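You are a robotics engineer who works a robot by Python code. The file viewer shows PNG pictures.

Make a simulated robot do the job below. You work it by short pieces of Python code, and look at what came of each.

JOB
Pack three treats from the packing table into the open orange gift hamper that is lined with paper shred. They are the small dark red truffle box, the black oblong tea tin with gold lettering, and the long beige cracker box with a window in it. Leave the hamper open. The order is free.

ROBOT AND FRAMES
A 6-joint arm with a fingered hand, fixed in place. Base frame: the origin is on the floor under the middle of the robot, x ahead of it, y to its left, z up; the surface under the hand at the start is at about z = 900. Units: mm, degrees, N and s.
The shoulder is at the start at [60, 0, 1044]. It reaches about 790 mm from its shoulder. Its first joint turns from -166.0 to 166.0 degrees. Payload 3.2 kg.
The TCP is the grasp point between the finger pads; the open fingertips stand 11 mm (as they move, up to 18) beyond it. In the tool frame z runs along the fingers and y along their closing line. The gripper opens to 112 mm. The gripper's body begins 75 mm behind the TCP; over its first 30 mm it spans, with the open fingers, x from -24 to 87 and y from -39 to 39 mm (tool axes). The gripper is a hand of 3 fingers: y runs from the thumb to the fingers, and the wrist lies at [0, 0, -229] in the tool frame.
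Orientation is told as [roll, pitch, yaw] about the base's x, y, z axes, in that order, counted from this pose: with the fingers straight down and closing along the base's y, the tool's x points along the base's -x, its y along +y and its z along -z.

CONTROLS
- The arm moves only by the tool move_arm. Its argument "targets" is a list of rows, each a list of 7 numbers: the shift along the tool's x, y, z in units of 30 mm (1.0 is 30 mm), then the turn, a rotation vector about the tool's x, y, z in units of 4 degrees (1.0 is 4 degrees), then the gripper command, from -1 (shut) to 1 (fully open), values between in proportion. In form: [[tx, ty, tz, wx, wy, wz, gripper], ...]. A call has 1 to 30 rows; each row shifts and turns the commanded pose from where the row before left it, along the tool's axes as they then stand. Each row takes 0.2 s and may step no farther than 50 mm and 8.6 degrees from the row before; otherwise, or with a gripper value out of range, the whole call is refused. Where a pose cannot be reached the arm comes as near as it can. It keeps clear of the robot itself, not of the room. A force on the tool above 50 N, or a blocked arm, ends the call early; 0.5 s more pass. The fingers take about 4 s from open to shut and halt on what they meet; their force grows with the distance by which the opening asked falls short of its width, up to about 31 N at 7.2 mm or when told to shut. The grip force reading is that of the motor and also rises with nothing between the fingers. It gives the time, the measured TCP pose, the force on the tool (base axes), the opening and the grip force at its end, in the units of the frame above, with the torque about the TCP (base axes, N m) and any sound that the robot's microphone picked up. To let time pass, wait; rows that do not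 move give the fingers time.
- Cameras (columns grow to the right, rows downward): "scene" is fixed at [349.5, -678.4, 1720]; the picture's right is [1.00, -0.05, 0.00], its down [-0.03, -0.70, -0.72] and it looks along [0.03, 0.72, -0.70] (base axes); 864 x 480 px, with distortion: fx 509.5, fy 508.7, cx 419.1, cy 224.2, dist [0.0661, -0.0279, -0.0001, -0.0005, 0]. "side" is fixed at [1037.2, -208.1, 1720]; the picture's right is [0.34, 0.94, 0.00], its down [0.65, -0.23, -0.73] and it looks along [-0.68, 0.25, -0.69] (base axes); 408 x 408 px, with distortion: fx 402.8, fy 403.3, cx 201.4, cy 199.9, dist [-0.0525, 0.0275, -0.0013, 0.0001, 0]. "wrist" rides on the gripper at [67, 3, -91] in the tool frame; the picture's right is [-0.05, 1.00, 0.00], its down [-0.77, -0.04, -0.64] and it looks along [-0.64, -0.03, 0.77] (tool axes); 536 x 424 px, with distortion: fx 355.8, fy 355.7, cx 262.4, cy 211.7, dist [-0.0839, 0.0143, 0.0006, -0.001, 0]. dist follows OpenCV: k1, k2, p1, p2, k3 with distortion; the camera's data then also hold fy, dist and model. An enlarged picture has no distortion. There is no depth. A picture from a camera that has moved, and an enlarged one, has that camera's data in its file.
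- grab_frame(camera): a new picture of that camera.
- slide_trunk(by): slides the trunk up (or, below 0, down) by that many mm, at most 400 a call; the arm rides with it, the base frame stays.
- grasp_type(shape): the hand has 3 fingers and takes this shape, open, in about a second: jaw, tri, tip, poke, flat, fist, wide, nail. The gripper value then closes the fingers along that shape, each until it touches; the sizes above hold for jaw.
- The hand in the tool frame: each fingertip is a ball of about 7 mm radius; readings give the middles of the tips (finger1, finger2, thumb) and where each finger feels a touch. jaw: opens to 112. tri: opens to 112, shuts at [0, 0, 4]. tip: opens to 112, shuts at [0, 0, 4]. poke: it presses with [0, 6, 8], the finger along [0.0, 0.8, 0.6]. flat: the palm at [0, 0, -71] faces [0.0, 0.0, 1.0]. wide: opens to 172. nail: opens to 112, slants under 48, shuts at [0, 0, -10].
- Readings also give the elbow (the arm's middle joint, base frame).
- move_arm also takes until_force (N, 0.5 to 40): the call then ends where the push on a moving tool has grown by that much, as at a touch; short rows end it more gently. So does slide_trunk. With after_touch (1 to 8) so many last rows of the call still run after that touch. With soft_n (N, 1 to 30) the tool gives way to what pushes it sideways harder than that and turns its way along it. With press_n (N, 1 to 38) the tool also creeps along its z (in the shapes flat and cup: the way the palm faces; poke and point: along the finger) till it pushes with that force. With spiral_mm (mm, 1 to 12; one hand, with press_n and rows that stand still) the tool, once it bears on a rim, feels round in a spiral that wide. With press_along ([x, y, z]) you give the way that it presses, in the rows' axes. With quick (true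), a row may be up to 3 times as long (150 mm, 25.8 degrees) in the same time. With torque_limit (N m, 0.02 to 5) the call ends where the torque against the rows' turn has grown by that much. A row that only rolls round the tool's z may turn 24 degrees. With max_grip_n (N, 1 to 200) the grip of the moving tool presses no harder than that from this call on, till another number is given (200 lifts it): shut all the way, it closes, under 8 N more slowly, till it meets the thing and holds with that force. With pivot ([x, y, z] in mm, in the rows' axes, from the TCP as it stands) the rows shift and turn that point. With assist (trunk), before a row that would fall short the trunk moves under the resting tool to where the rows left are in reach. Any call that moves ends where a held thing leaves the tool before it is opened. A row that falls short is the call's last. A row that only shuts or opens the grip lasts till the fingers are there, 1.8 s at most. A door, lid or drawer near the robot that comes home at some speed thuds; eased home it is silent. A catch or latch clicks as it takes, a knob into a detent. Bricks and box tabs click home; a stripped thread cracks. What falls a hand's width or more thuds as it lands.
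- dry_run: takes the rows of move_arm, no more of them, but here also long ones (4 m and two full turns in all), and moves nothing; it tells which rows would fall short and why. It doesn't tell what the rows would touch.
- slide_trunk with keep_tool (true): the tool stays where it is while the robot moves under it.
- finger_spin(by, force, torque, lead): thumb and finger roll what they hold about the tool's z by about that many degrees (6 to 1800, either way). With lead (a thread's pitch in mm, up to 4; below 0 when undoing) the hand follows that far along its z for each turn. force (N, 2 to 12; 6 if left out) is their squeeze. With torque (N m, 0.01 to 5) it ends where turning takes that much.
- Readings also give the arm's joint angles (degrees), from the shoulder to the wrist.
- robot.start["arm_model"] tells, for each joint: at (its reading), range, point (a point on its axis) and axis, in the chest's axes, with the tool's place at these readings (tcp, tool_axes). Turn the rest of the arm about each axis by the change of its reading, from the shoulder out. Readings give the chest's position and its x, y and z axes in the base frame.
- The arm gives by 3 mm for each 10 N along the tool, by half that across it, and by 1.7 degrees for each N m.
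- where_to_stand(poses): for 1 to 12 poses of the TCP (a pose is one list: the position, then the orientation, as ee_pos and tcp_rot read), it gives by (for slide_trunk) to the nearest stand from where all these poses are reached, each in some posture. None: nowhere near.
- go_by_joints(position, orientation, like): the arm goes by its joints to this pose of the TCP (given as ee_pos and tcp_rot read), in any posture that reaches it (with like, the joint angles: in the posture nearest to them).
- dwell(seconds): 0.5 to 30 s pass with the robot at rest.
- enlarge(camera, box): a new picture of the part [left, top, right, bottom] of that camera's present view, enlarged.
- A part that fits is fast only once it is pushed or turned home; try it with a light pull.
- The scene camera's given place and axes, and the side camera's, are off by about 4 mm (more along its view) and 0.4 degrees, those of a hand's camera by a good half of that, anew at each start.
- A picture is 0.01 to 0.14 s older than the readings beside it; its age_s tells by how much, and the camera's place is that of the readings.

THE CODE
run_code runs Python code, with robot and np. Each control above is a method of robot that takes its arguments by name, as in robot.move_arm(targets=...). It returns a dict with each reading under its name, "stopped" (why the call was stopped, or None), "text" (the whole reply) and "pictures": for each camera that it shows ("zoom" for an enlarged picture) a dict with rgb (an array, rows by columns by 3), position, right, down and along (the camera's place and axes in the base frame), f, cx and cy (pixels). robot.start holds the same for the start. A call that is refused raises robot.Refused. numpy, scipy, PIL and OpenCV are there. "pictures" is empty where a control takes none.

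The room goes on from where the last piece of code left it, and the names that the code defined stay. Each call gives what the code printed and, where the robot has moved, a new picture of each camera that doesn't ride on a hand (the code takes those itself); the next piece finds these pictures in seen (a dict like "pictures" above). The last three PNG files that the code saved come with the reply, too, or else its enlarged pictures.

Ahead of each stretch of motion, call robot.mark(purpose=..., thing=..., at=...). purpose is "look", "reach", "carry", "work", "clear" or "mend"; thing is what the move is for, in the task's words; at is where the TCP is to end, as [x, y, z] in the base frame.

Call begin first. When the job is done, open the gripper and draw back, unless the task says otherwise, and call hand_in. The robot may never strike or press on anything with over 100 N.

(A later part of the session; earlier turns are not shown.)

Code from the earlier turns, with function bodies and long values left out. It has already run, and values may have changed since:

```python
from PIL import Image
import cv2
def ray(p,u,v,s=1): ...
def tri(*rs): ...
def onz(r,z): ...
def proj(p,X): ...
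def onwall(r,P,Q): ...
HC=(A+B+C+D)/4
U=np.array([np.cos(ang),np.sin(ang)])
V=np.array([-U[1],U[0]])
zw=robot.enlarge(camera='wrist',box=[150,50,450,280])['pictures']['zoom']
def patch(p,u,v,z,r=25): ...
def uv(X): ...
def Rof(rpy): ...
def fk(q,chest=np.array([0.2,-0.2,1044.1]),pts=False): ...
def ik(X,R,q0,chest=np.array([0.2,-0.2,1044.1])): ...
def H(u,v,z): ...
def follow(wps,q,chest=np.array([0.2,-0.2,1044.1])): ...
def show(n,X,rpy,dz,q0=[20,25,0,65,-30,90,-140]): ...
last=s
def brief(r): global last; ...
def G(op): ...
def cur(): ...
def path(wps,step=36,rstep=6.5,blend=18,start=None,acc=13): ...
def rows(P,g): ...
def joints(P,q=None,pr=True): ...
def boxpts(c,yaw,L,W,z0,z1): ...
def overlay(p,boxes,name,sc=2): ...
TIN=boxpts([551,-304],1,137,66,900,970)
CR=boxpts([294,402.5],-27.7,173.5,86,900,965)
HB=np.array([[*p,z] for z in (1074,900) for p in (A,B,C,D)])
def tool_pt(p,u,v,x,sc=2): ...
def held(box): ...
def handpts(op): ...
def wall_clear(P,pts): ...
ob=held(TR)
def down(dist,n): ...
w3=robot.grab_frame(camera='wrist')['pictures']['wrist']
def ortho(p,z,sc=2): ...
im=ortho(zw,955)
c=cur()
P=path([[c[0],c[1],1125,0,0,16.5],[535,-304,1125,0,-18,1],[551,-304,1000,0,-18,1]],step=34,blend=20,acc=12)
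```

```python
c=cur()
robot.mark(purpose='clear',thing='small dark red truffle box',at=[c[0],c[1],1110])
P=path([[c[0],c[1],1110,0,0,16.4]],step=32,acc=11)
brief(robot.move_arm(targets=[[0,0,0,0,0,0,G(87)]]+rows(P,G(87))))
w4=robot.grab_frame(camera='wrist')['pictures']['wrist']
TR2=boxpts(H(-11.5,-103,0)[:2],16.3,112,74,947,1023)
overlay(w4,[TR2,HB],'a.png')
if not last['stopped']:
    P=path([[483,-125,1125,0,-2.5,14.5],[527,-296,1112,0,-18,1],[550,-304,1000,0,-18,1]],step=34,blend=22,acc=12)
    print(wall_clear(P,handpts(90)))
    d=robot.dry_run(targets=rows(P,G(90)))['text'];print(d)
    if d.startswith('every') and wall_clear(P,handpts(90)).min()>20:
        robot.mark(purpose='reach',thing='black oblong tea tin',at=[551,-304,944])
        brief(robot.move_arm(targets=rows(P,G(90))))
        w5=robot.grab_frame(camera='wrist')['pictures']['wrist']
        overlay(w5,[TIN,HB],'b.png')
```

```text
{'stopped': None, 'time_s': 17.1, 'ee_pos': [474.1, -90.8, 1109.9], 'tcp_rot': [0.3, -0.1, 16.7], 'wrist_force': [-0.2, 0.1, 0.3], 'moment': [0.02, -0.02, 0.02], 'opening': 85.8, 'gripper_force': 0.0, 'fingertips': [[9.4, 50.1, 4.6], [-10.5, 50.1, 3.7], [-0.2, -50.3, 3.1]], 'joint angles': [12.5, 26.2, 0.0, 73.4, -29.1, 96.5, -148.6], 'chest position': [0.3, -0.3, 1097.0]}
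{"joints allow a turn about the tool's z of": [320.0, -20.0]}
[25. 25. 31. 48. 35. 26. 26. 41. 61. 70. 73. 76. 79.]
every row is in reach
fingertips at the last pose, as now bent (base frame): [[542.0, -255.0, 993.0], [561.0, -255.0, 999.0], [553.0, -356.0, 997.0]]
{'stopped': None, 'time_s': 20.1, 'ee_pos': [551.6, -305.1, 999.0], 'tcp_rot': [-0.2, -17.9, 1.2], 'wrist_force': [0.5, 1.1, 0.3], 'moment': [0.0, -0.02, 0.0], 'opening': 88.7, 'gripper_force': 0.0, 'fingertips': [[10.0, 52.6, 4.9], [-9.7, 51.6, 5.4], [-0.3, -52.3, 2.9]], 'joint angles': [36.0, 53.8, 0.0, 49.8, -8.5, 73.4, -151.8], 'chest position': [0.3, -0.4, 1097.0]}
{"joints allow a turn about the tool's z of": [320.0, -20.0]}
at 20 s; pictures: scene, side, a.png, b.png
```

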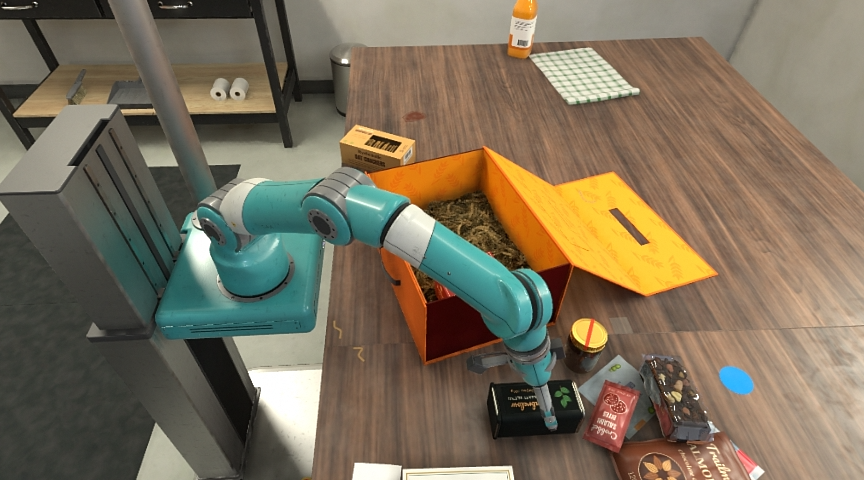

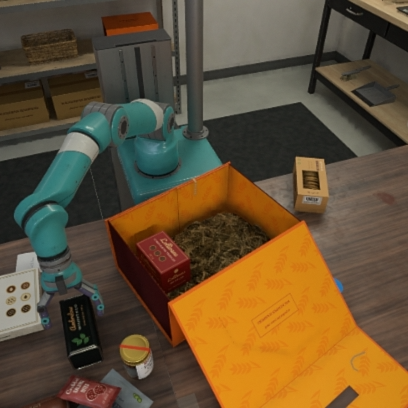

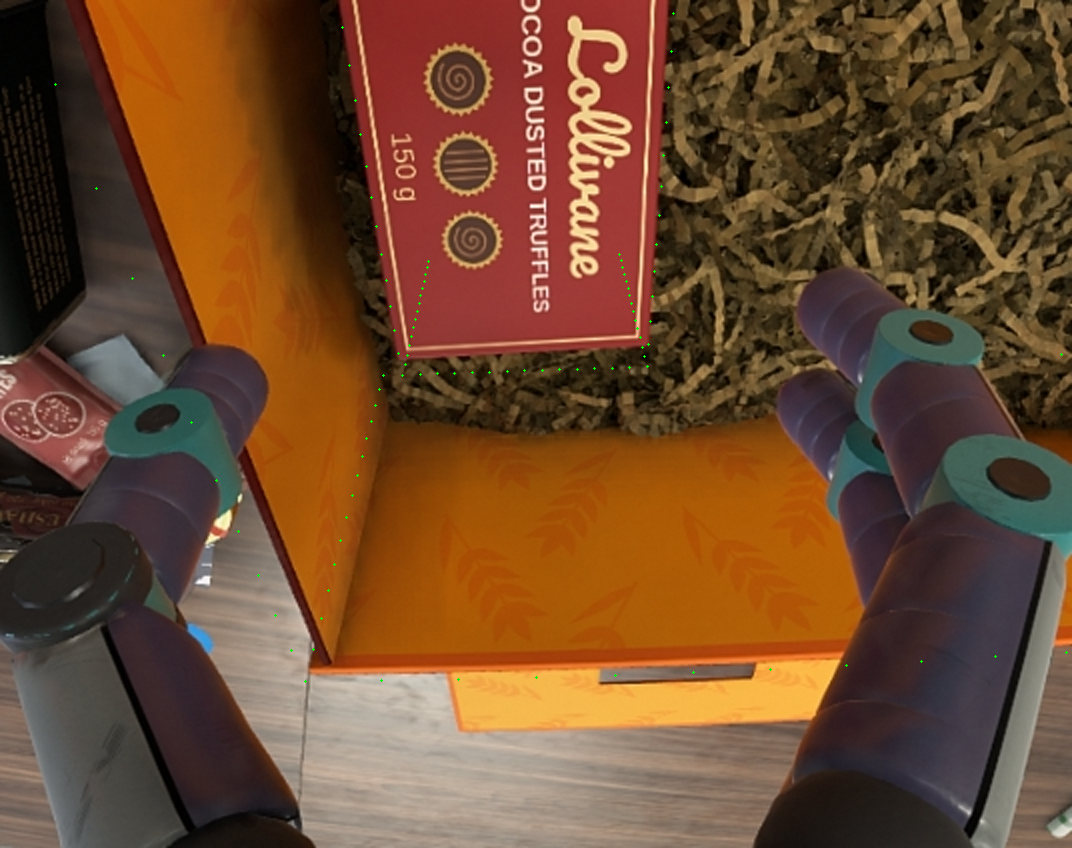

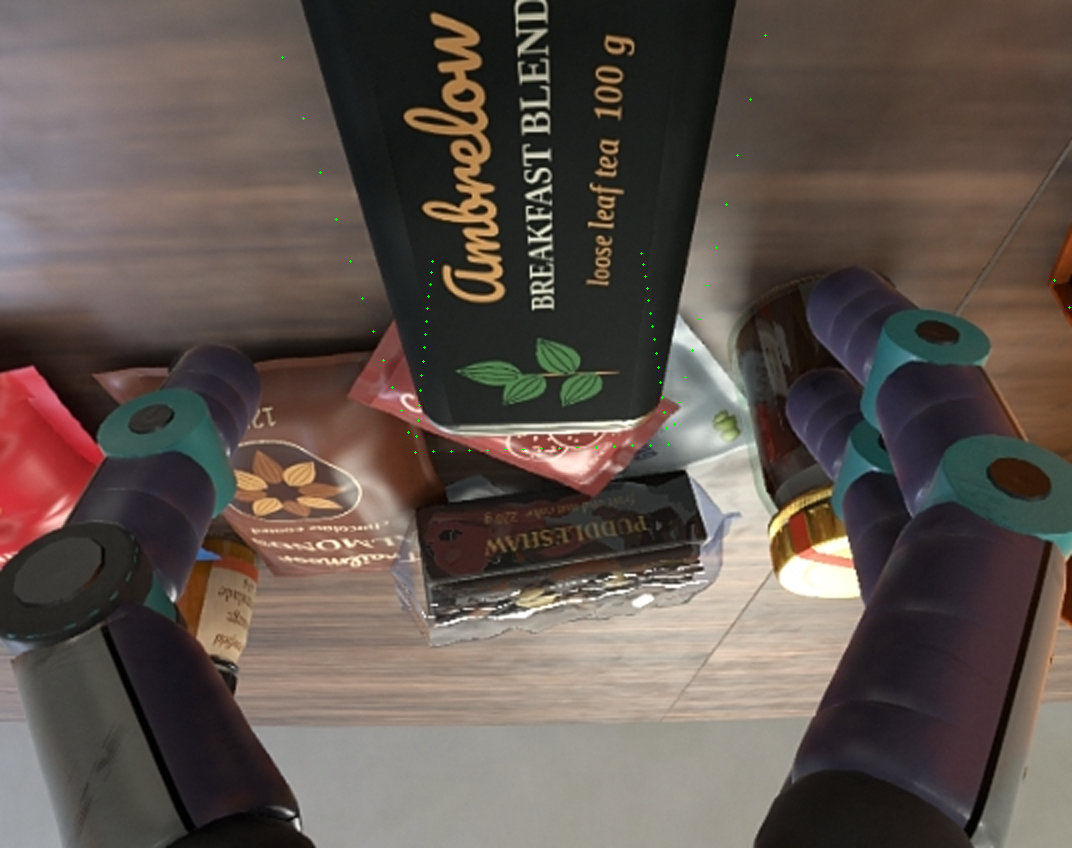

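```python
P=path([[548,-303.5,945,0,-18,1]],step=22,acc=10)
q=joints(P,pr=False);print(fk(q,np.array(last['chest position']),True)[2])
robot.mark(purpose='reach',thing='black oblong tea tin',at=[548,-303.5,945])
brief(robot.move_arm(targets=rows(P,G(90))))
if not last['stopped']:
    brief(robot.move_arm(targets=[[0,0,0,0,0,0,-1]],max_grip_n=15))
w6=robot.grab_frame(camera='wrist')['pictures']['wrist']
overlay(w6,[TIN],'w.png')
ob=held(TIN)
c=cur()
P=path([[c[0]-2,c[1],1010,0,-18,1],[528,-272,1155,0,-18,4],[*H(36,-12,1155),0,-18,16.5],[*H(36,-12,1030),0,-18,16.5]],step=32,blend=20,acc=11)
joints(P);print(wall_clear(P,ob),wall_clear(P,handpts(64)))
print(robot.dry_run(targets=rows(P,-1))['text'])
```

```text
[[  60.3   -0.5  944.8]
 [  60.4   -0.5 1097.1]
 [ 119.6  -43.7 1147.2]
 [ 273.  -155.7 1236.1]
 [ 345.9 -208.8 1233.7]
 [ 477.3 -304.7 1162.5]
 [ 499.  -304.3 1095.9]]
{'stopped': None, 'time_s': 21.3, 'ee_pos': [545.9, -304.0, 944.5], 'tcp_rot': [-0.2, -17.9, 1.1], 'wrist_force': [0.3, 0.0, -1.3], 'moment': [-0.02, 0.02, 0.0], 'opening': 88.7, 'gripper_force': 0.1, 'fingertips': [[10.0, 52.6, 4.9], [-9.7, 51.6, 5.4], [-0.3, -52.3, 2.9]], 'joint angles': [36.2, 55.5, 0.0, 58.4, -3.0, 61.2, -150.7], 'chest position': [0.4, -0.4, 1097.0]}
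{"joints allow a turn about the tool's z of": [320.0, -20.0]}
{'stopped': None, 'time_s': 23.4, 'ee_pos': [546.1, -304.1, 944.7], 'tcp_rot': [-0.2, -17.9, 1.1], 'wrist_force': [0.1, 0.3, -0.6], 'moment': [0.04, -0.02, 0.0], 'opening': 57.9, 'gripper_force': 15.4, 'fingertips': [[10.1, 35.3, 3.8], [-11.0, 35.4, 3.2], [0.2, -39.5, 2.1]], 'joint angles': [36.2, 55.5, 0.0, 58.4, -3.1, 61.3, -150.7], 'chest position': [0.5, -0.5, 1097.0]}
{'mean force': [0.14, 0.07, -0.11], 'touch': [[9.9, 30.3, 4.1], [-10.0, 30.0, 4.6], [-0.4, -33.8, 2.8]], "joints allow a turn about the tool's z of": [320.0, -20.0]}
[ 546.1 -304.1  944.7   -0.2  -17.9    1.1] [  -3.  -325.8] [  36.2   55.2    0.    58.8   -3.    61.  -150.7] 0.0
[ 545.9 -304.1  952.4   -0.2  -17.9    1.1] [  -3.3 -325.7] [  36.2   54.6    0.    58.4   -3.5   62.3 -150.8] 0.0
[ 545.3 -304.1  971.    -0.1  -17.9    1.1] [  -3.8 -325.5] [  36.3   53.2    0.    57.    -4.9   65.6 -151.2] 0.0
[ 544.1 -303.2 1000.4   -0.   -18.     1.1] [  -4.7 -324.4] [  36.4   51.3    0.    54.4   -7.3   71.1 -151.9] 0.0
[ 541.6 -299.  1031.7   -0.   -18.     1.5] [  -5.9 -319.6] [  36.2   49.     0.    51.9   -9.6   76.9 -153.1] 0.0
[ 538.3 -292.4 1062.7   -0.   -18.     2.1] [  -7.2 -312.4] [  35.9   46.9    0.    49.3  -12.1   82.8 -154.5] 0.0
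[ 534.8 -285.6 1093.6    0.   -18.     2.7] [  -8.6 -304.8] [  35.5   45.4    0.    45.3  -15.    89.7 -156.3] 0.0
[ 531.4 -278.4 1124.     0.   -18.     3.4] [  -9.8 -296.9] [  35.2   44.9    0.    39.5  -18.6   97.8 -158.7] 0.0
[ 527.9 -265.5 1147.5    0.   -18.     4.2] [  -9.6 -283.6] [  34.2   43.4    0.    37.1  -21.   102.9 -160.1] 0.0
[ 524.1 -239.5 1154.6    0.   -18.     5.4] [  -5.7 -257.6] [  32.    37.7    0.    46.2  -19.1   98.3 -157.7] 0.0
[ 520.3 -208.2 1155.     0.   -18.     6.8] [  -0.5 -226.6] [  29.    32.     0.    56.   -16.9   92.4 -154.4] 0.0
[ 516.5 -176.6 1155.     0.   -18.     8.3] [   4.8 -195.2] [  25.8   27.5    0.    63.6  -15.5   88.1 -151.4] 0.0
[ 512.7 -145.  1155.     0.   -18.     9.7] [  10.2 -163.7] [  22.2   23.8    0.    69.5  -14.6   84.8 -148.4] 0.0
[ 509.  -113.3 1155.     0.   -18.    11.1] [  15.5 -132.3] [  18.4   20.7    0.    74.3  -14.2   82.2 -145.2] 0.0
[ 505.2  -81.7 1155.     0.   -18.    12.5] [  20.9 -100.9] [  14.4   18.2    0.    78.2  -14.1   80.1 -141.9] 0.0
[ 501.4  -50.1 1155.     0.   -18.    13.9] [ 26.2 -69.5] [  10.1   16.1    0.    81.1  -14.3   78.5 -138.4] 0.0
[ 497.7  -19.3 1154.1    0.   -18.    15.3] [ 31.4 -38.9] [   5.8   14.6    0.    83.5  -14.7   77.  -134.8] 0.0
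[ 495.1    2.3 1144.     0.   -18.    16.3] [ 35.1 -17.5] [   2.6   13.9    0.    86.6  -14.    73.6 -131.6] 0.0
[ 494.4    7.6 1117.5    0.   -18.    16.5] [ 36.  -12.2] [   1.9   14.3    0.    91.9  -11.5   66.7 -129.4] 0.0
[ 494.4    7.8 1085.9    0.   -18.    16.5] [ 36. -12.] [   1.8   15.6    0.    97.1   -8.5   58.9 -127.9] 0.0
[ 494.4    7.8 1056.3    0.   -18.    16.5] [ 36. -12.] [   1.8   17.4    0.   101.2   -5.7   51.9 -126.9] 0.0
[ 494.4    7.8 1037.7    0.   -18.    16.5] [ 36. -12.] [   1.8   18.8    0.   103.5   -3.9   47.5 -126.4] 0.0
[ 494.4    7.8 1030.     0.   -18.    16.5] [ 36. -12.] [   1.8   19.4    0.   104.4   -3.1   45.8 -126.2] 0.0
[97. 97. 95. 91. 84. 77. 70. 64. 47. 34. 34. 34. 34. 34. 41. 38. 28. 15.
 14. 14. 14. 14.] [82. 82. 81. 76. 72. 73. 72. 73. 68. 62. 62. 68. 62. 62. 67. 83. 92. 75.
 66. 59. 53. 51.]
every row is in reach
fingertips at the last pose, as now bent (base frame): [[478.0, 39.0, 1026.0], [496.0, 45.0, 1032.0], [508.0, -29.0, 1030.0]]
at 23 s; pictures: scene, side, w.png
```

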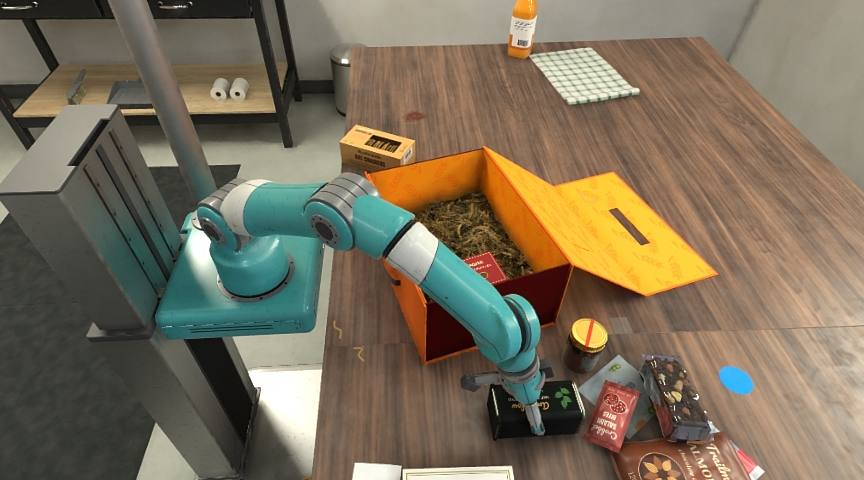

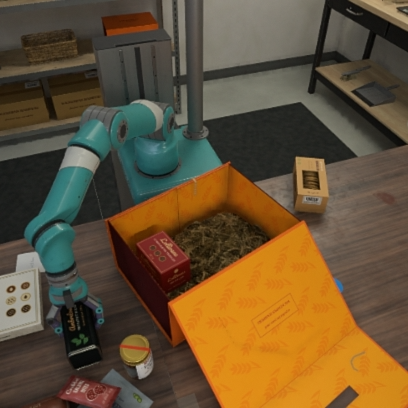

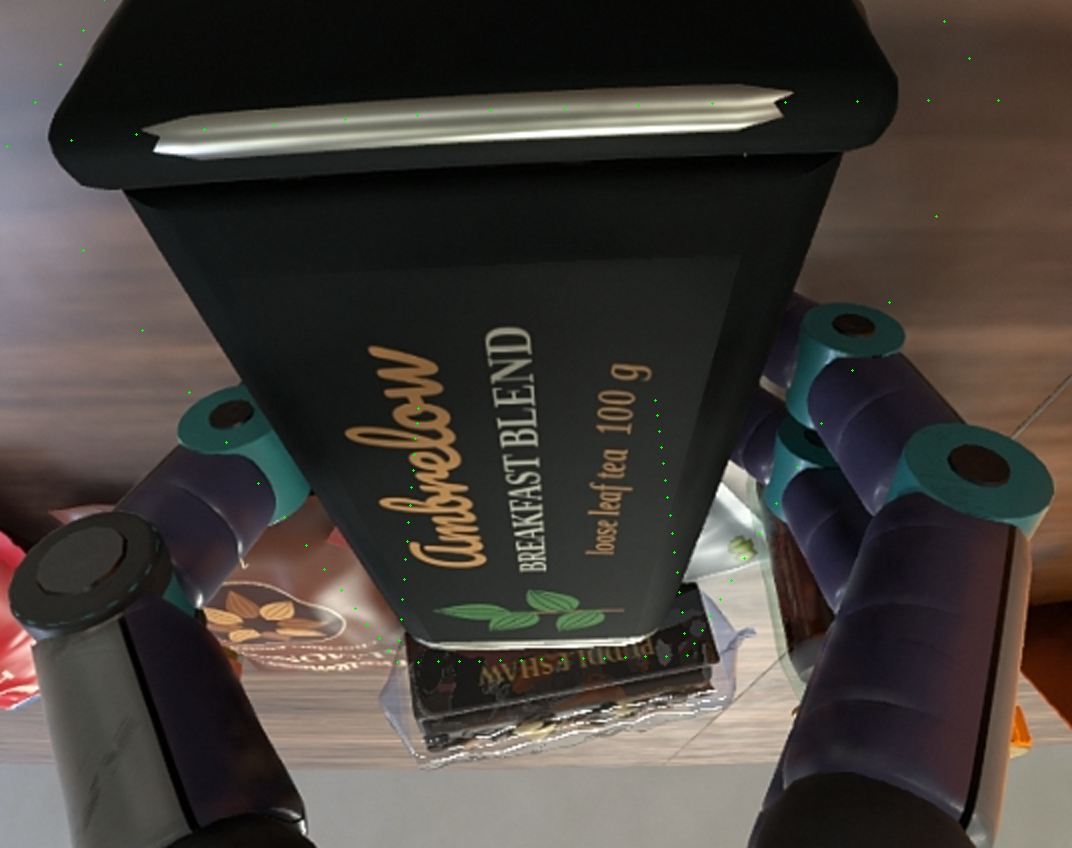

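```python
P=path([[c[0]-2,c[1],1010,0,-18,1],[526,-270,1152,0,-18,4],[*H(27,-5,1152),0,-18,16.5],[*H(27,-5,1025),0,-18,16.5]],step=32,blend=20,acc=11)
print(wall_clear(P,ob).min(),wall_clear(P,handpts(64)).min())
robot.mark(purpose='carry',thing='black oblong tea tin',at=H(27,-5,995).tolist())
brief(robot.move_arm(targets=rows(P,-1)))
print(uv(cur()))
w7=robot.grab_frame(camera='wrist')['pictures']['wrist']
overlay(w7,[TR2,HB],'a.png')
if not last['stopped'] and abs(last['opening']-58)<3:
    brief(robot.move_arm(targets=rows(down(50,10),-1),until_force=3.0))
    print(uv(cur()))
w8=robot.grab_frame(camera='wrist')['pictures']['wrist']
overlay(w8,[TR2,HB],'b.png')
Image.fromarray(robot.enlarge(camera='side',box=[95,145,315,365])['pictures']['zoom']['rgb']).resize((816,816),Image.LANCZOS).save('c.png')
```

```text
23.0 41.0
{'stopped': None, 'time_s': 28.4, 'ee_pos': [486.2, 14.1, 1025.3], 'tcp_rot': [0.2, -18.1, 16.4], 'wrist_force': [-0.7, -0.9, -2.6], 'moment': [0.02, -0.03, 0.0], 'opening': 57.6, 'gripper_force': 15.0, 'fingertips': [[10.5, 34.1, 4.3], [-10.2, 34.0, 4.1], [0.2, -39.5, 2.1]], 'joint angles': [1.0, 18.6, 0.0, 107.1, -2.4, 43.4, -124.9], 'chest position': [0.4, -0.3, 1097.0]}
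{'touch': [[10.2, 30.1, 4.3], [-10.2, 29.9, 3.4], [0.2, -34.0, 3.2]], "joints allow a turn about the tool's z of": [290.0, -40.0]}
[29.9 -3.7]
{'stopped': "stopped in row 8: the force on the tool changed by as much as was asked; the commanded pose now lies on the row's line, as far along as the tool got", 'time_s': 30.4, 'ee_pos': [485.8, 12.9, 998.8], 'tcp_rot': [0.1, -18.0, 16.3], 'wrist_force': [0.0, -0.9, -0.2], 'moment': [0.03, -0.06, 0.02], 'opening': 57.6, 'gripper_force': 15.0, 'fingertips': [[10.5, 34.1, 4.3], [-10.2, 34.0, 4.1], [0.2, -39.5, 2.1]], 'joint angles': [1.3, 21.0, 0.0, 109.9, 0.6, 37.5, -125.2], 'chest position': [-0.1, -0.3, 1097.4]}
{'touch': [[10.4, 30.2, 4.7], [-9.8, 29.6, 4.0], [0.0, -34.1, 3.7]], "joints allow a turn about the tool's z of": [300.0, -40.0], 'stopped in row 8': "the force on the tool changed by as much as was asked; the commanded pose now lies on the row's line, as far along as the tool got"}
[29.2 -4.7]
at 30 s; pictures: scene, side, a.png, b.png, c.png
```

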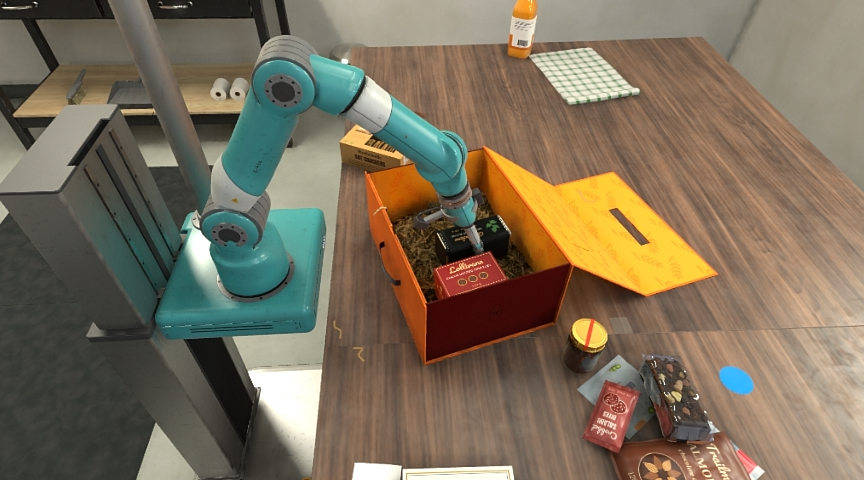

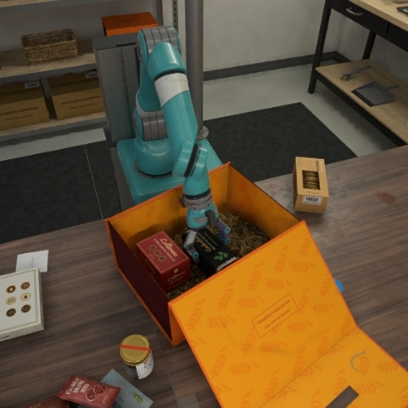

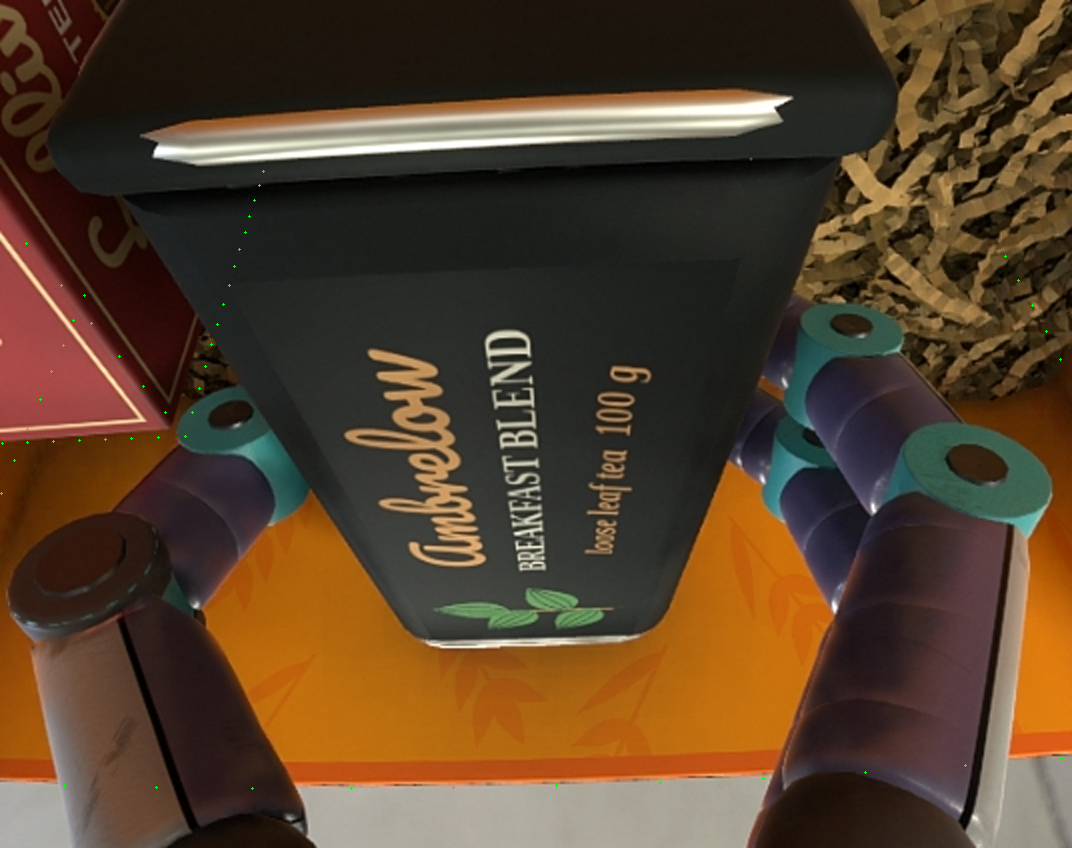

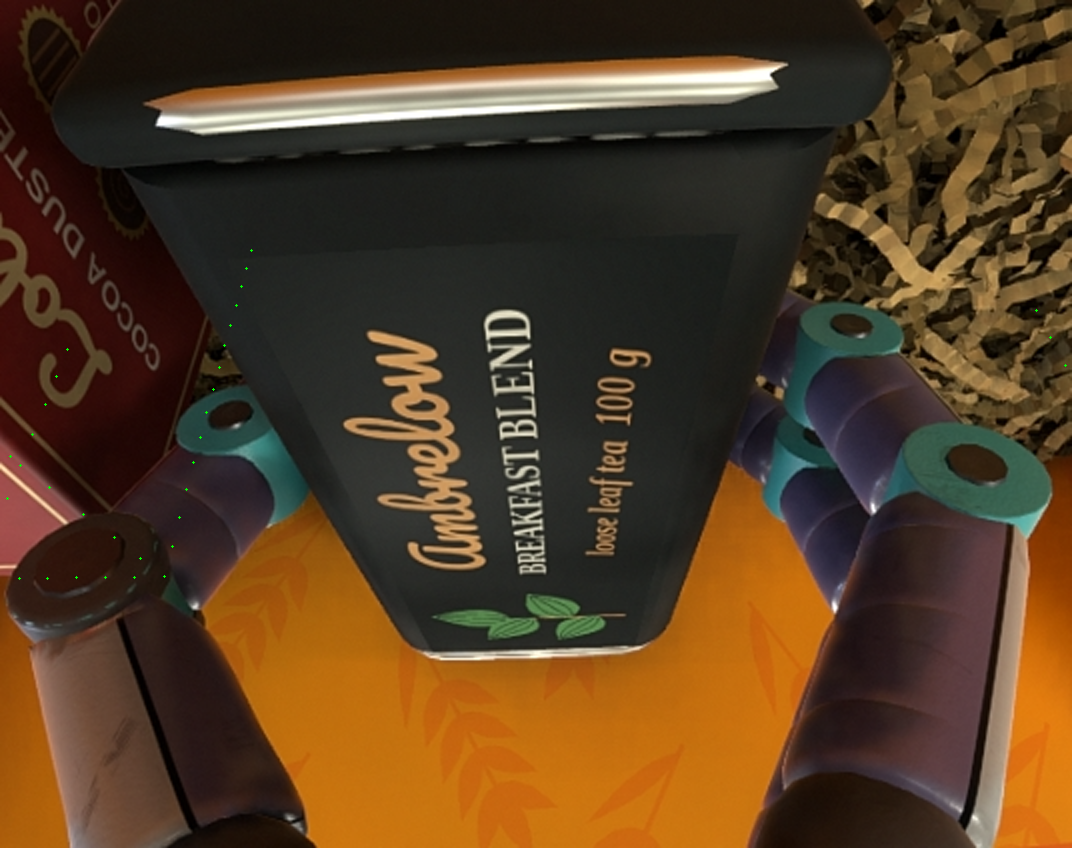

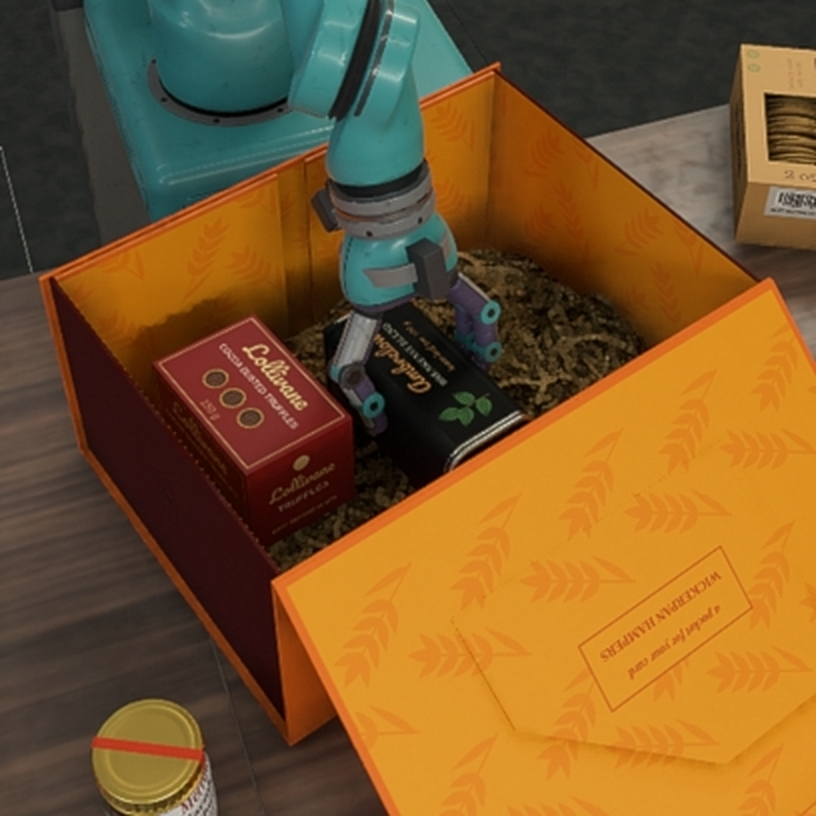

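```python
c=cur()
robot.mark(purpose='clear',thing='black oblong tea tin',at=[c[0],c[1],1105])
P=path([[c[0],c[1],1105,0,-15,16.4]],step=32,acc=11)
brief(robot.move_arm(targets=[[0,0,0,0,0,0,G(77)]]+rows(P,G(77))))
w9=robot.grab_frame(camera='wrist')['pictures']['wrist']
TIN2=boxpts(H(33,-6.5,0)[:2],16.3,135,66,955,1024)
overlay(w9,[TR2,TIN2,HB],'a.png')
P=path([[468,55,1122,0,-13,12],[300,392,1115,0,0,-27.7],[294,402.5,1030,0,0,-27.7]],step=38,blend=22,acc=13)
joints(P);print(wall_clear(P,handpts(112)))
d=robot.dry_run(targets=rows(P,1))['text'];print(d)
if not last['stopped'] and d.startswith('every') and wall_clear(P,handpts(112)).min()>20:
    robot.mark(purpose='reach',thing='long beige cracker box',at=[294,402.5,950])
    brief(robot.move_arm(targets=rows(P,1)))
    w10=robot.grab_frame(camera='wrist')['pictures']['wrist']
    overlay(w10,[CR,HB],'b.png')
    zs2=robot.enlarge(camera='scene',box=[340,130,600,370])['pictures']['zoom']
    overlay(zs2,[TR2,TIN2],'c.png',1)
```

```text
{'stopped': None, 'time_s': 33.2, 'ee_pos': [486.7, 13.3, 1106.0], 'tcp_rot': [-0.1, -15.5, 16.4], 'wrist_force': [0.4, 0.0, 0.3], 'moment': [0.0, 0.0, 0.01], 'opening': 72.5, 'gripper_force': 0.1, 'fingertips': [[9.9, 44.9, 4.3], [-9.7, 44.6, 4.3], [-0.3, -46.5, 3.0]], 'joint angles': [0.6, 15.1, 0.0, 92.8, -13.3, 67.4, -127.6], 'chest position': [-0.1, -0.3, 1097.5]}
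{"joints allow a turn about the tool's z of": [300.0, -40.0]}
[ 486.7   13.3 1106.    -0.1  -15.5   16.4] [30.2 -4.6] [   0.5   15.     0.    93.   -13.2   67.2 -127.5] 0.0
[ 483.2   21.1 1108.9   -0.1  -15.    15.6] [29.   3.9] [  -0.9   14.5    0.    93.   -14.4   68.2 -125.2] 0.0
[ 474.5   40.2 1115.3   -0.   -13.9   13.5] [26.1 24.6] [  -4.4   13.4    0.    92.7  -17.    70.7 -119.6] 0.0
[ 460.    70.9 1120.7   -0.   -12.4   10.1] [20.9 58.2] [ -10.1   12.3    0.    92.8  -20.5   73.6 -110.5] 0.0
[ 443.2  104.7 1121.    -0.   -11.1    6.1] [14.4 95.4] [ -16.5   11.7    0.    93.4  -23.4   75.6 -100.1] 0.0
[ 426.3  138.6 1120.3    0.    -9.8    2.2] [  7.9 132.7] [-22.8  11.9   0.   93.  -25.8  77.9 -90.2] 0.0
[ 409.4  172.5 1119.6    0.    -8.5   -1.8] [  1.3 170. ] [-28.8  12.9   0.   91.6 -27.7  80.8 -80.9] 0.0
[ 392.5  206.4 1118.9    0.    -7.2   -5.8] [ -5.3 207.3] [-34.6  14.7   0.   89.1 -29.2  84.  -72.4] 0.0
[ 375.7  240.2 1118.2    0.    -5.9   -9.8] [-11.9 244.6] [-39.9  17.1   0.   85.7 -30.2  87.4 -64.7] 0.0
[ 358.8  274.1 1117.4    0.    -4.5  -13.8] [-18.4 281.9] [-44.8  20.1   0.   81.3 -31.   91.  -57.5] 0.0
[ 341.9  308.  1116.7    0.    -3.2  -17.8] [-25.  319.1] [-49.2  23.6   0.   76.  -31.6  94.8 -51. ] 0.0
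[ 325.   341.9 1116.     0.    -1.9  -21.8] [-31.6 356.4] [-53.2  27.7   0.   69.5 -32.2  98.9 -45. ] 0.0
[ 309.   373.8 1112.9    0.    -0.7  -25.5] [-37.8 391.6] [-56.7  32.2   0.   62.7 -32.7 102.6 -39.7] 0.0
[ 299.5  392.7 1093.3    0.    -0.1  -27.5] [-41.6 412.4] [-58.7  34.9   0.   62.3 -30.7  99.6 -34.5] 0.0
[ 296.2  398.7 1060.7    0.    -0.   -27.7] [-43. 419.] [-59.4  36.1   0.   67.2 -27.2  91.6 -30.1] 0.0
[ 294.6  401.4 1039.     0.    -0.   -27.7] [-43.8 422.1] [-59.7  37.2   0.   70.  -25.2  86.5 -27.8] 0.0
[ 294.   402.5 1030.     0.     0.   -27.7] [-44.1 423.3] [-59.8  37.7   0.   71.1 -24.4  84.5 -26.9] 0.0
[ 76.  77.  50.  30.  30.  40.  38.  29.  30.  43.  75. 111. 147. 167.
 172. 175.]
every row is in reach
fingertips at the last pose, as now bent (base frame): [[303.0, 446.0, 1026.0], [320.0, 437.0, 1026.0], [269.0, 361.0, 1027.0]]
{'stopped': None, 'time_s': 36.8, 'ee_pos': [289.3, 402.0, 1029.7], 'tcp_rot': [0.1, 0.3, -27.5], 'wrist_force': [-0.2, 0.2, -0.6], 'moment': [0.02, 0.03, 0.04], 'opening': 111.4, 'gripper_force': 0.0, 'fingertips': [[10.0, 63.3, 4.2], [-10.0, 62.6, 4.6], [0.0, -64.6, 2.5]], 'joint angles': [-60.0, 37.2, 0.0, 72.1, -23.8, 84.0, -26.8], 'chest position': [-0.2, -0.2, 1097.5]}
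{"joints allow a turn about the tool's z of": [200.0, -140.0]}
at 37 s; pictures: scene, side, a.png, b.png, c.png
```

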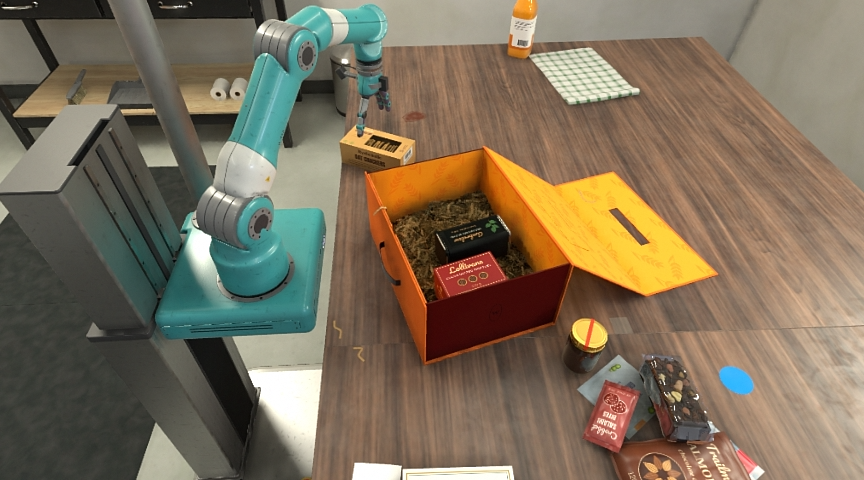

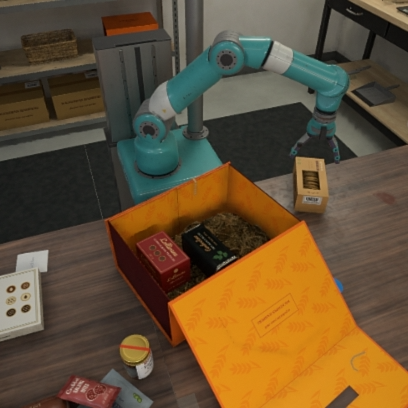

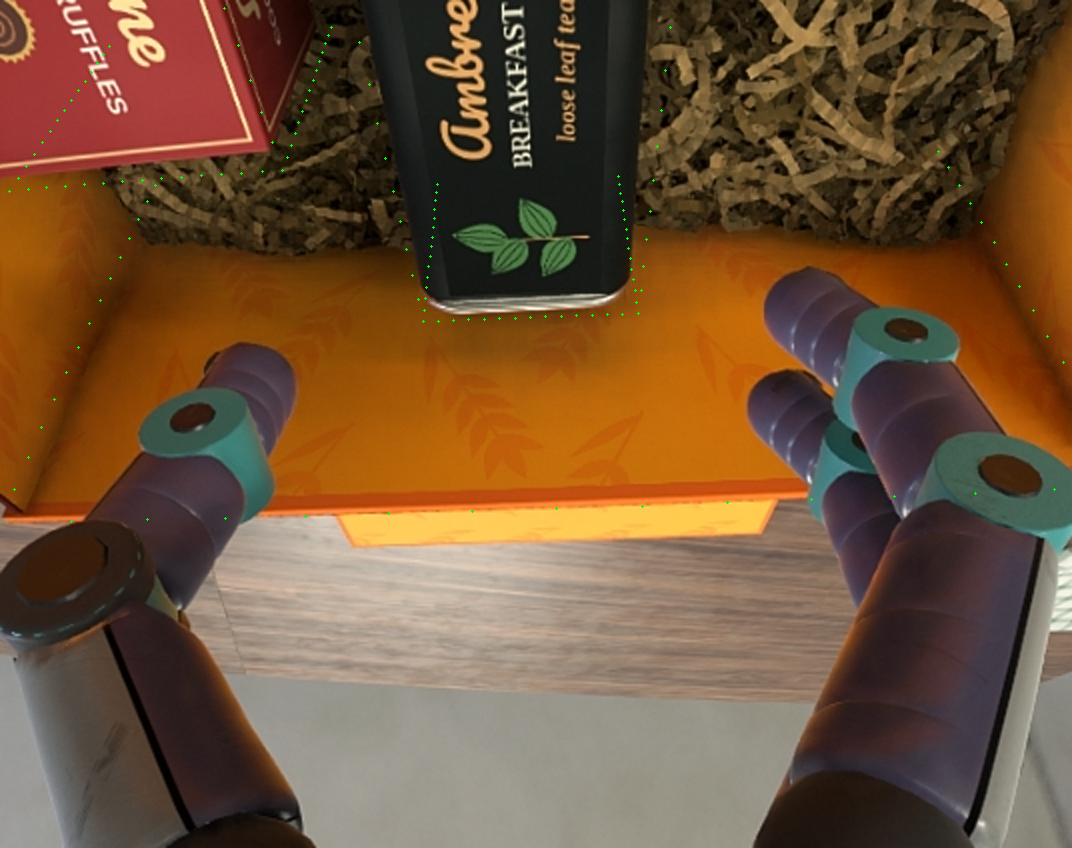

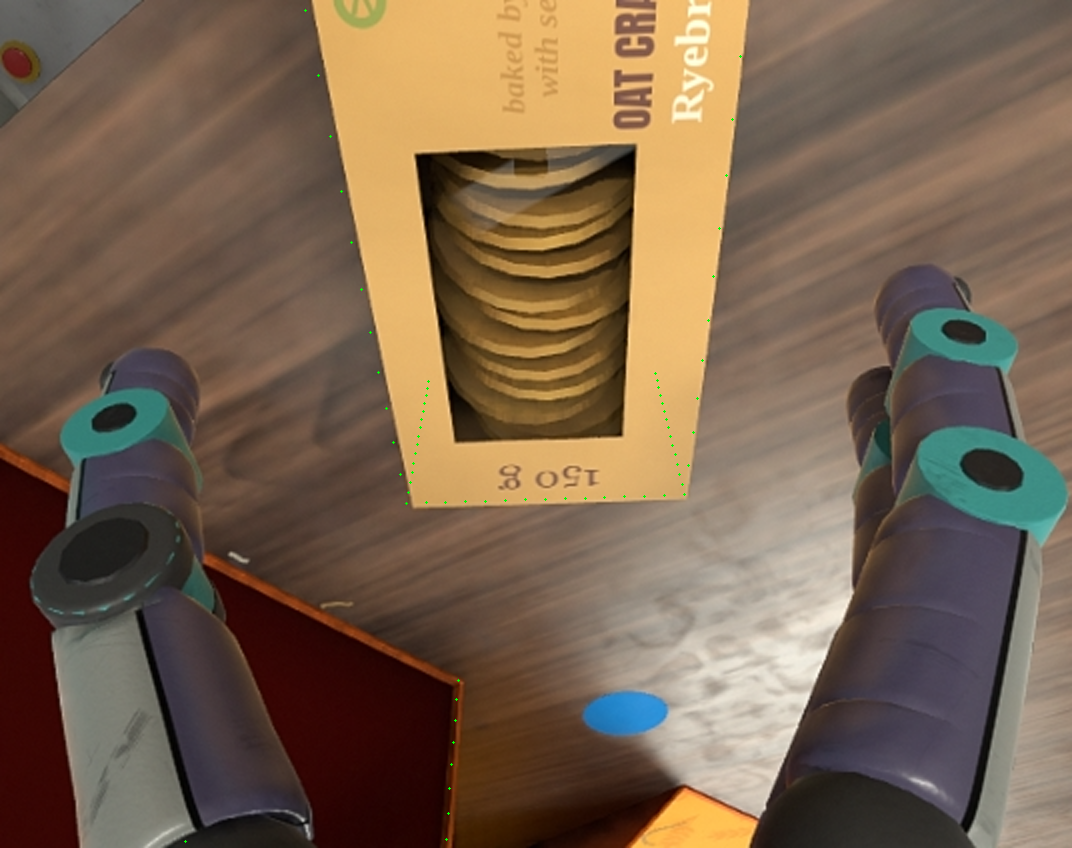

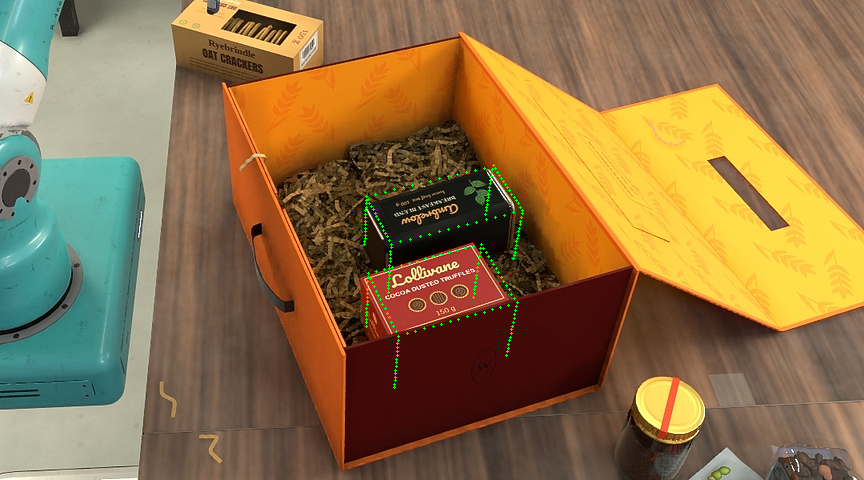

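```python
P=path([[295.5,403.5,990,0,0,-27.7],[295.5,403.5,948,0,0,-27.7]],step=26,acc=10,blend=12)
robot.mark(purpose='reach',thing='long beige cracker box',at=[295.5,403.5,948])
brief(robot.move_arm(targets=rows(P,1)))
if not last['stopped']:
    brief(robot.move_arm(targets=[[0,0,0,0,0,0,-1]],max_grip_n=15))
w11=robot.grab_frame(camera='wrist')['pictures']['wrist']
overlay(w11,[CR],'w.png')
Image.fromarray(robot.enlarge(camera='side',box=[270,135,360,225])['pictures']['zoom']['rgb']).resize((816,816),Image.LANCZOS).save('c.png')
ob=held(CR+[1.5,0.5,0])
c=cur()
P=path([[c[0],c[1],1000,0,0,-27.7],[328,322,1158,0,0,-14],[*H(12,100,1158),0,0,16.5],[*H(12,100,1035),0,0,16.5]],step=32,blend=20,acc=11)
joints(P);print(wall_clear(P,ob),wall_clear(P,handpts(84)))
print(robot.dry_run(targets=rows(P,-1))['text'])
```

```text
{'stopped': None, 'time_s': 38.4, 'ee_pos': [298.0, 403.9, 950.0], 'tcp_rot': [-0.1, 0.0, -27.7], 'wrist_force': [-0.4, -0.8, 0.4], 'moment': [0.01, 0.0, 0.02], 'opening': 111.4, 'gripper_force': 0.1, 'fingertips': [[10.0, 63.3, 4.2], [-10.0, 62.6, 4.6], [0.0, -64.6, 2.5]], 'joint angles': [-59.4, 43.8, 0.0, 78.3, -18.5, 68.1, -21.5], 'chest position': [-0.2, -0.1, 1097.5]}
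{"joints allow a turn about the tool's z of": [190.0, -150.0]}
{'stopped': None, 'time_s': 40.5, 'ee_pos': [298.0, 404.0, 949.8], 'tcp_rot': [0.0, 0.0, -27.7], 'wrist_force': [0.5, -0.2, 0.0], 'moment': [0.04, -0.01, -0.02], 'opening': 81.6, 'gripper_force': 15.2, 'fingertips': [[10.1, 46.6, 4.4], [-10.3, 46.0, 4.8], [0.2, -47.7, 4.6]], 'joint angles': [-59.4, 43.8, 0.0, 78.4, -18.5, 67.9, -21.5], 'chest position': [-0.2, -0.2, 1097.5]}
{'mean force': [-0.22, -0.14, -0.01], 'touch': [[10.0, 41.6, 4.8], [-10.7, 42.1, 5.0], [0.0, -42.8, 2.7]], "joints allow a turn about the tool's z of": [190.0, -150.0]}
[298.  404.  949.8   0.    0.  -27.7] [-39.8 423.6] [-59.5  43.9   0.   77.9 -18.8  68.3 -21.6] 0.0
[298.  404.  957.1   0.    0.  -27.7] [-39.8 423.6] [-59.5  43.2   0.   77.4 -19.2  69.7 -22. ] 0.0
[298.2 403.5 974.8   0.    0.  -27.6] [-39.8 423.1] [-59.4  41.8   0.   76.1 -20.4  73.1 -23.3] 0.0
[ 299.6  399.6 1002.     0.     0.   -27. ] [-39.5 418.9] [-59.   39.3   0.   74.5 -22.1  78.2 -26.1] 0.0
[ 303.7  388.5 1029.5    0.     0.   -25.1] [-38.8 407.2] [-57.9  36.2   0.   73.9 -23.8  82.8 -30.8] 0.0
[ 308.7  374.8 1056.2    0.     0.   -22.8] [-37.9 392.6] [-56.4  33.2   0.   73.4 -25.5  87.4 -36.3] 0.0
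[ 313.7  361.  1082.9    0.     0.   -20.5] [-36.9 377.9] [-54.9  30.5   0.   72.1 -27.6  92.5 -42.2] 0.0
[ 318.8  347.1 1109.6    0.     0.   -18.2] [-36.  363.2] [-53.3  28.3   0.   69.9 -30.   98.2 -48.5] 0.0
[ 324.2  332.8 1135.4    0.     0.   -15.8] [-34.9 348. ] [-51.6  26.5   0.   67.2 -32.8 104.3 -55.4] 0.0
[ 332.2  314.6 1153.2    0.     0.   -13. ] [-32.3 328.2] [-49.1  24.8   0.   66.1 -34.7 108.3 -62.5] 0.0
[ 344.8  289.8 1157.8    0.     0.    -9.4] [-27.3 300.9] [-45.5  22.6   0.   68.5 -34.5 107.9 -69.6] 0.0
[ 358.9  262.9 1158.     0.     0.    -5.6] [-21.5 271.1] [-41.4  20.7   0.   71.4 -33.8 106.6 -76.9] 0.0
[ 373.   235.9 1158.     0.     0.    -1.7] [-15.7 241.2] [-37.   19.3   0.   73.5 -33.4 105.6 -84.6] 0.0
[ 387.1  208.9 1158.     0.     0.     2.2] [ -9.8 211.3] [-32.6  18.4   0.   74.8 -33.1 105.  -92.7] 0.0
[ 401.2  181.9 1158.     0.     0.     6. ] [ -3.9 181.3] [ -28.1   18.1    0.    75.2  -33.   104.8 -100.9] 0.0
[ 415.3  154.9 1158.     0.     0.     9.9] [  1.9 151.4] [ -23.6   18.3    0.    74.9  -33.1  104.9 -109.4] 0.0
[ 428.8  129.1 1156.6    0.     0.    13.6] [  7.5 122.9] [ -19.3   19.     0.    74.3  -33.1  105.  -117.3] 0.0
[ 437.5  112.3 1145.     0.     0.    15.9] [ 11.2 104.3] [ -16.6   19.5    0.    76.   -31.7  101.9 -121. ] 0.0
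[ 439.5  108.6 1118.7    0.     0.    16.5] [ 12.  100.2] [ -16.    19.8    0.    81.3  -28.4   94.4 -118.9] 0.0
[ 439.6  108.4 1088.4    0.     0.    16.5] [ 12. 100.] [ -16.    20.6    0.    86.8  -25.1   86.3 -115.7] 0.0
[ 439.6  108.4 1060.2    0.     0.    16.5] [ 12. 100.] [ -16.    21.8    0.    91.2  -22.5   79.2 -113. ] 0.0
[ 439.6  108.4 1042.3    0.     0.    16.5] [ 12. 100.] [ -16.    22.8    0.    93.6  -21.    74.9 -111.5] 0.0
[ 439.6  108.4 1035.     0.     0.    16.5] [ 12. 100.] [ -16.    23.3    0.    94.5  -20.4   73.2 -110.9] 0.0
[152. 152. 148. 137. 124. 111.  98.  85.  73.  54.  37.  32.  32.  32.
  32.  31.  29.  27.  27.  27.  27.  27.] [187. 186. 182. 169. 154. 140. 126. 119. 110.  93.  77.  71.  71.  72.
  76.  70.  59.  35.  14.  12.  12.  12.]
every row is in reach
fingertips at the last pose, as now bent (base frame): [[415.0, 149.0, 1028.0], [435.0, 154.0, 1028.0], [452.0, 62.0, 1030.0]]
at 40 s; pictures: scene, side, w.png, c.png
```

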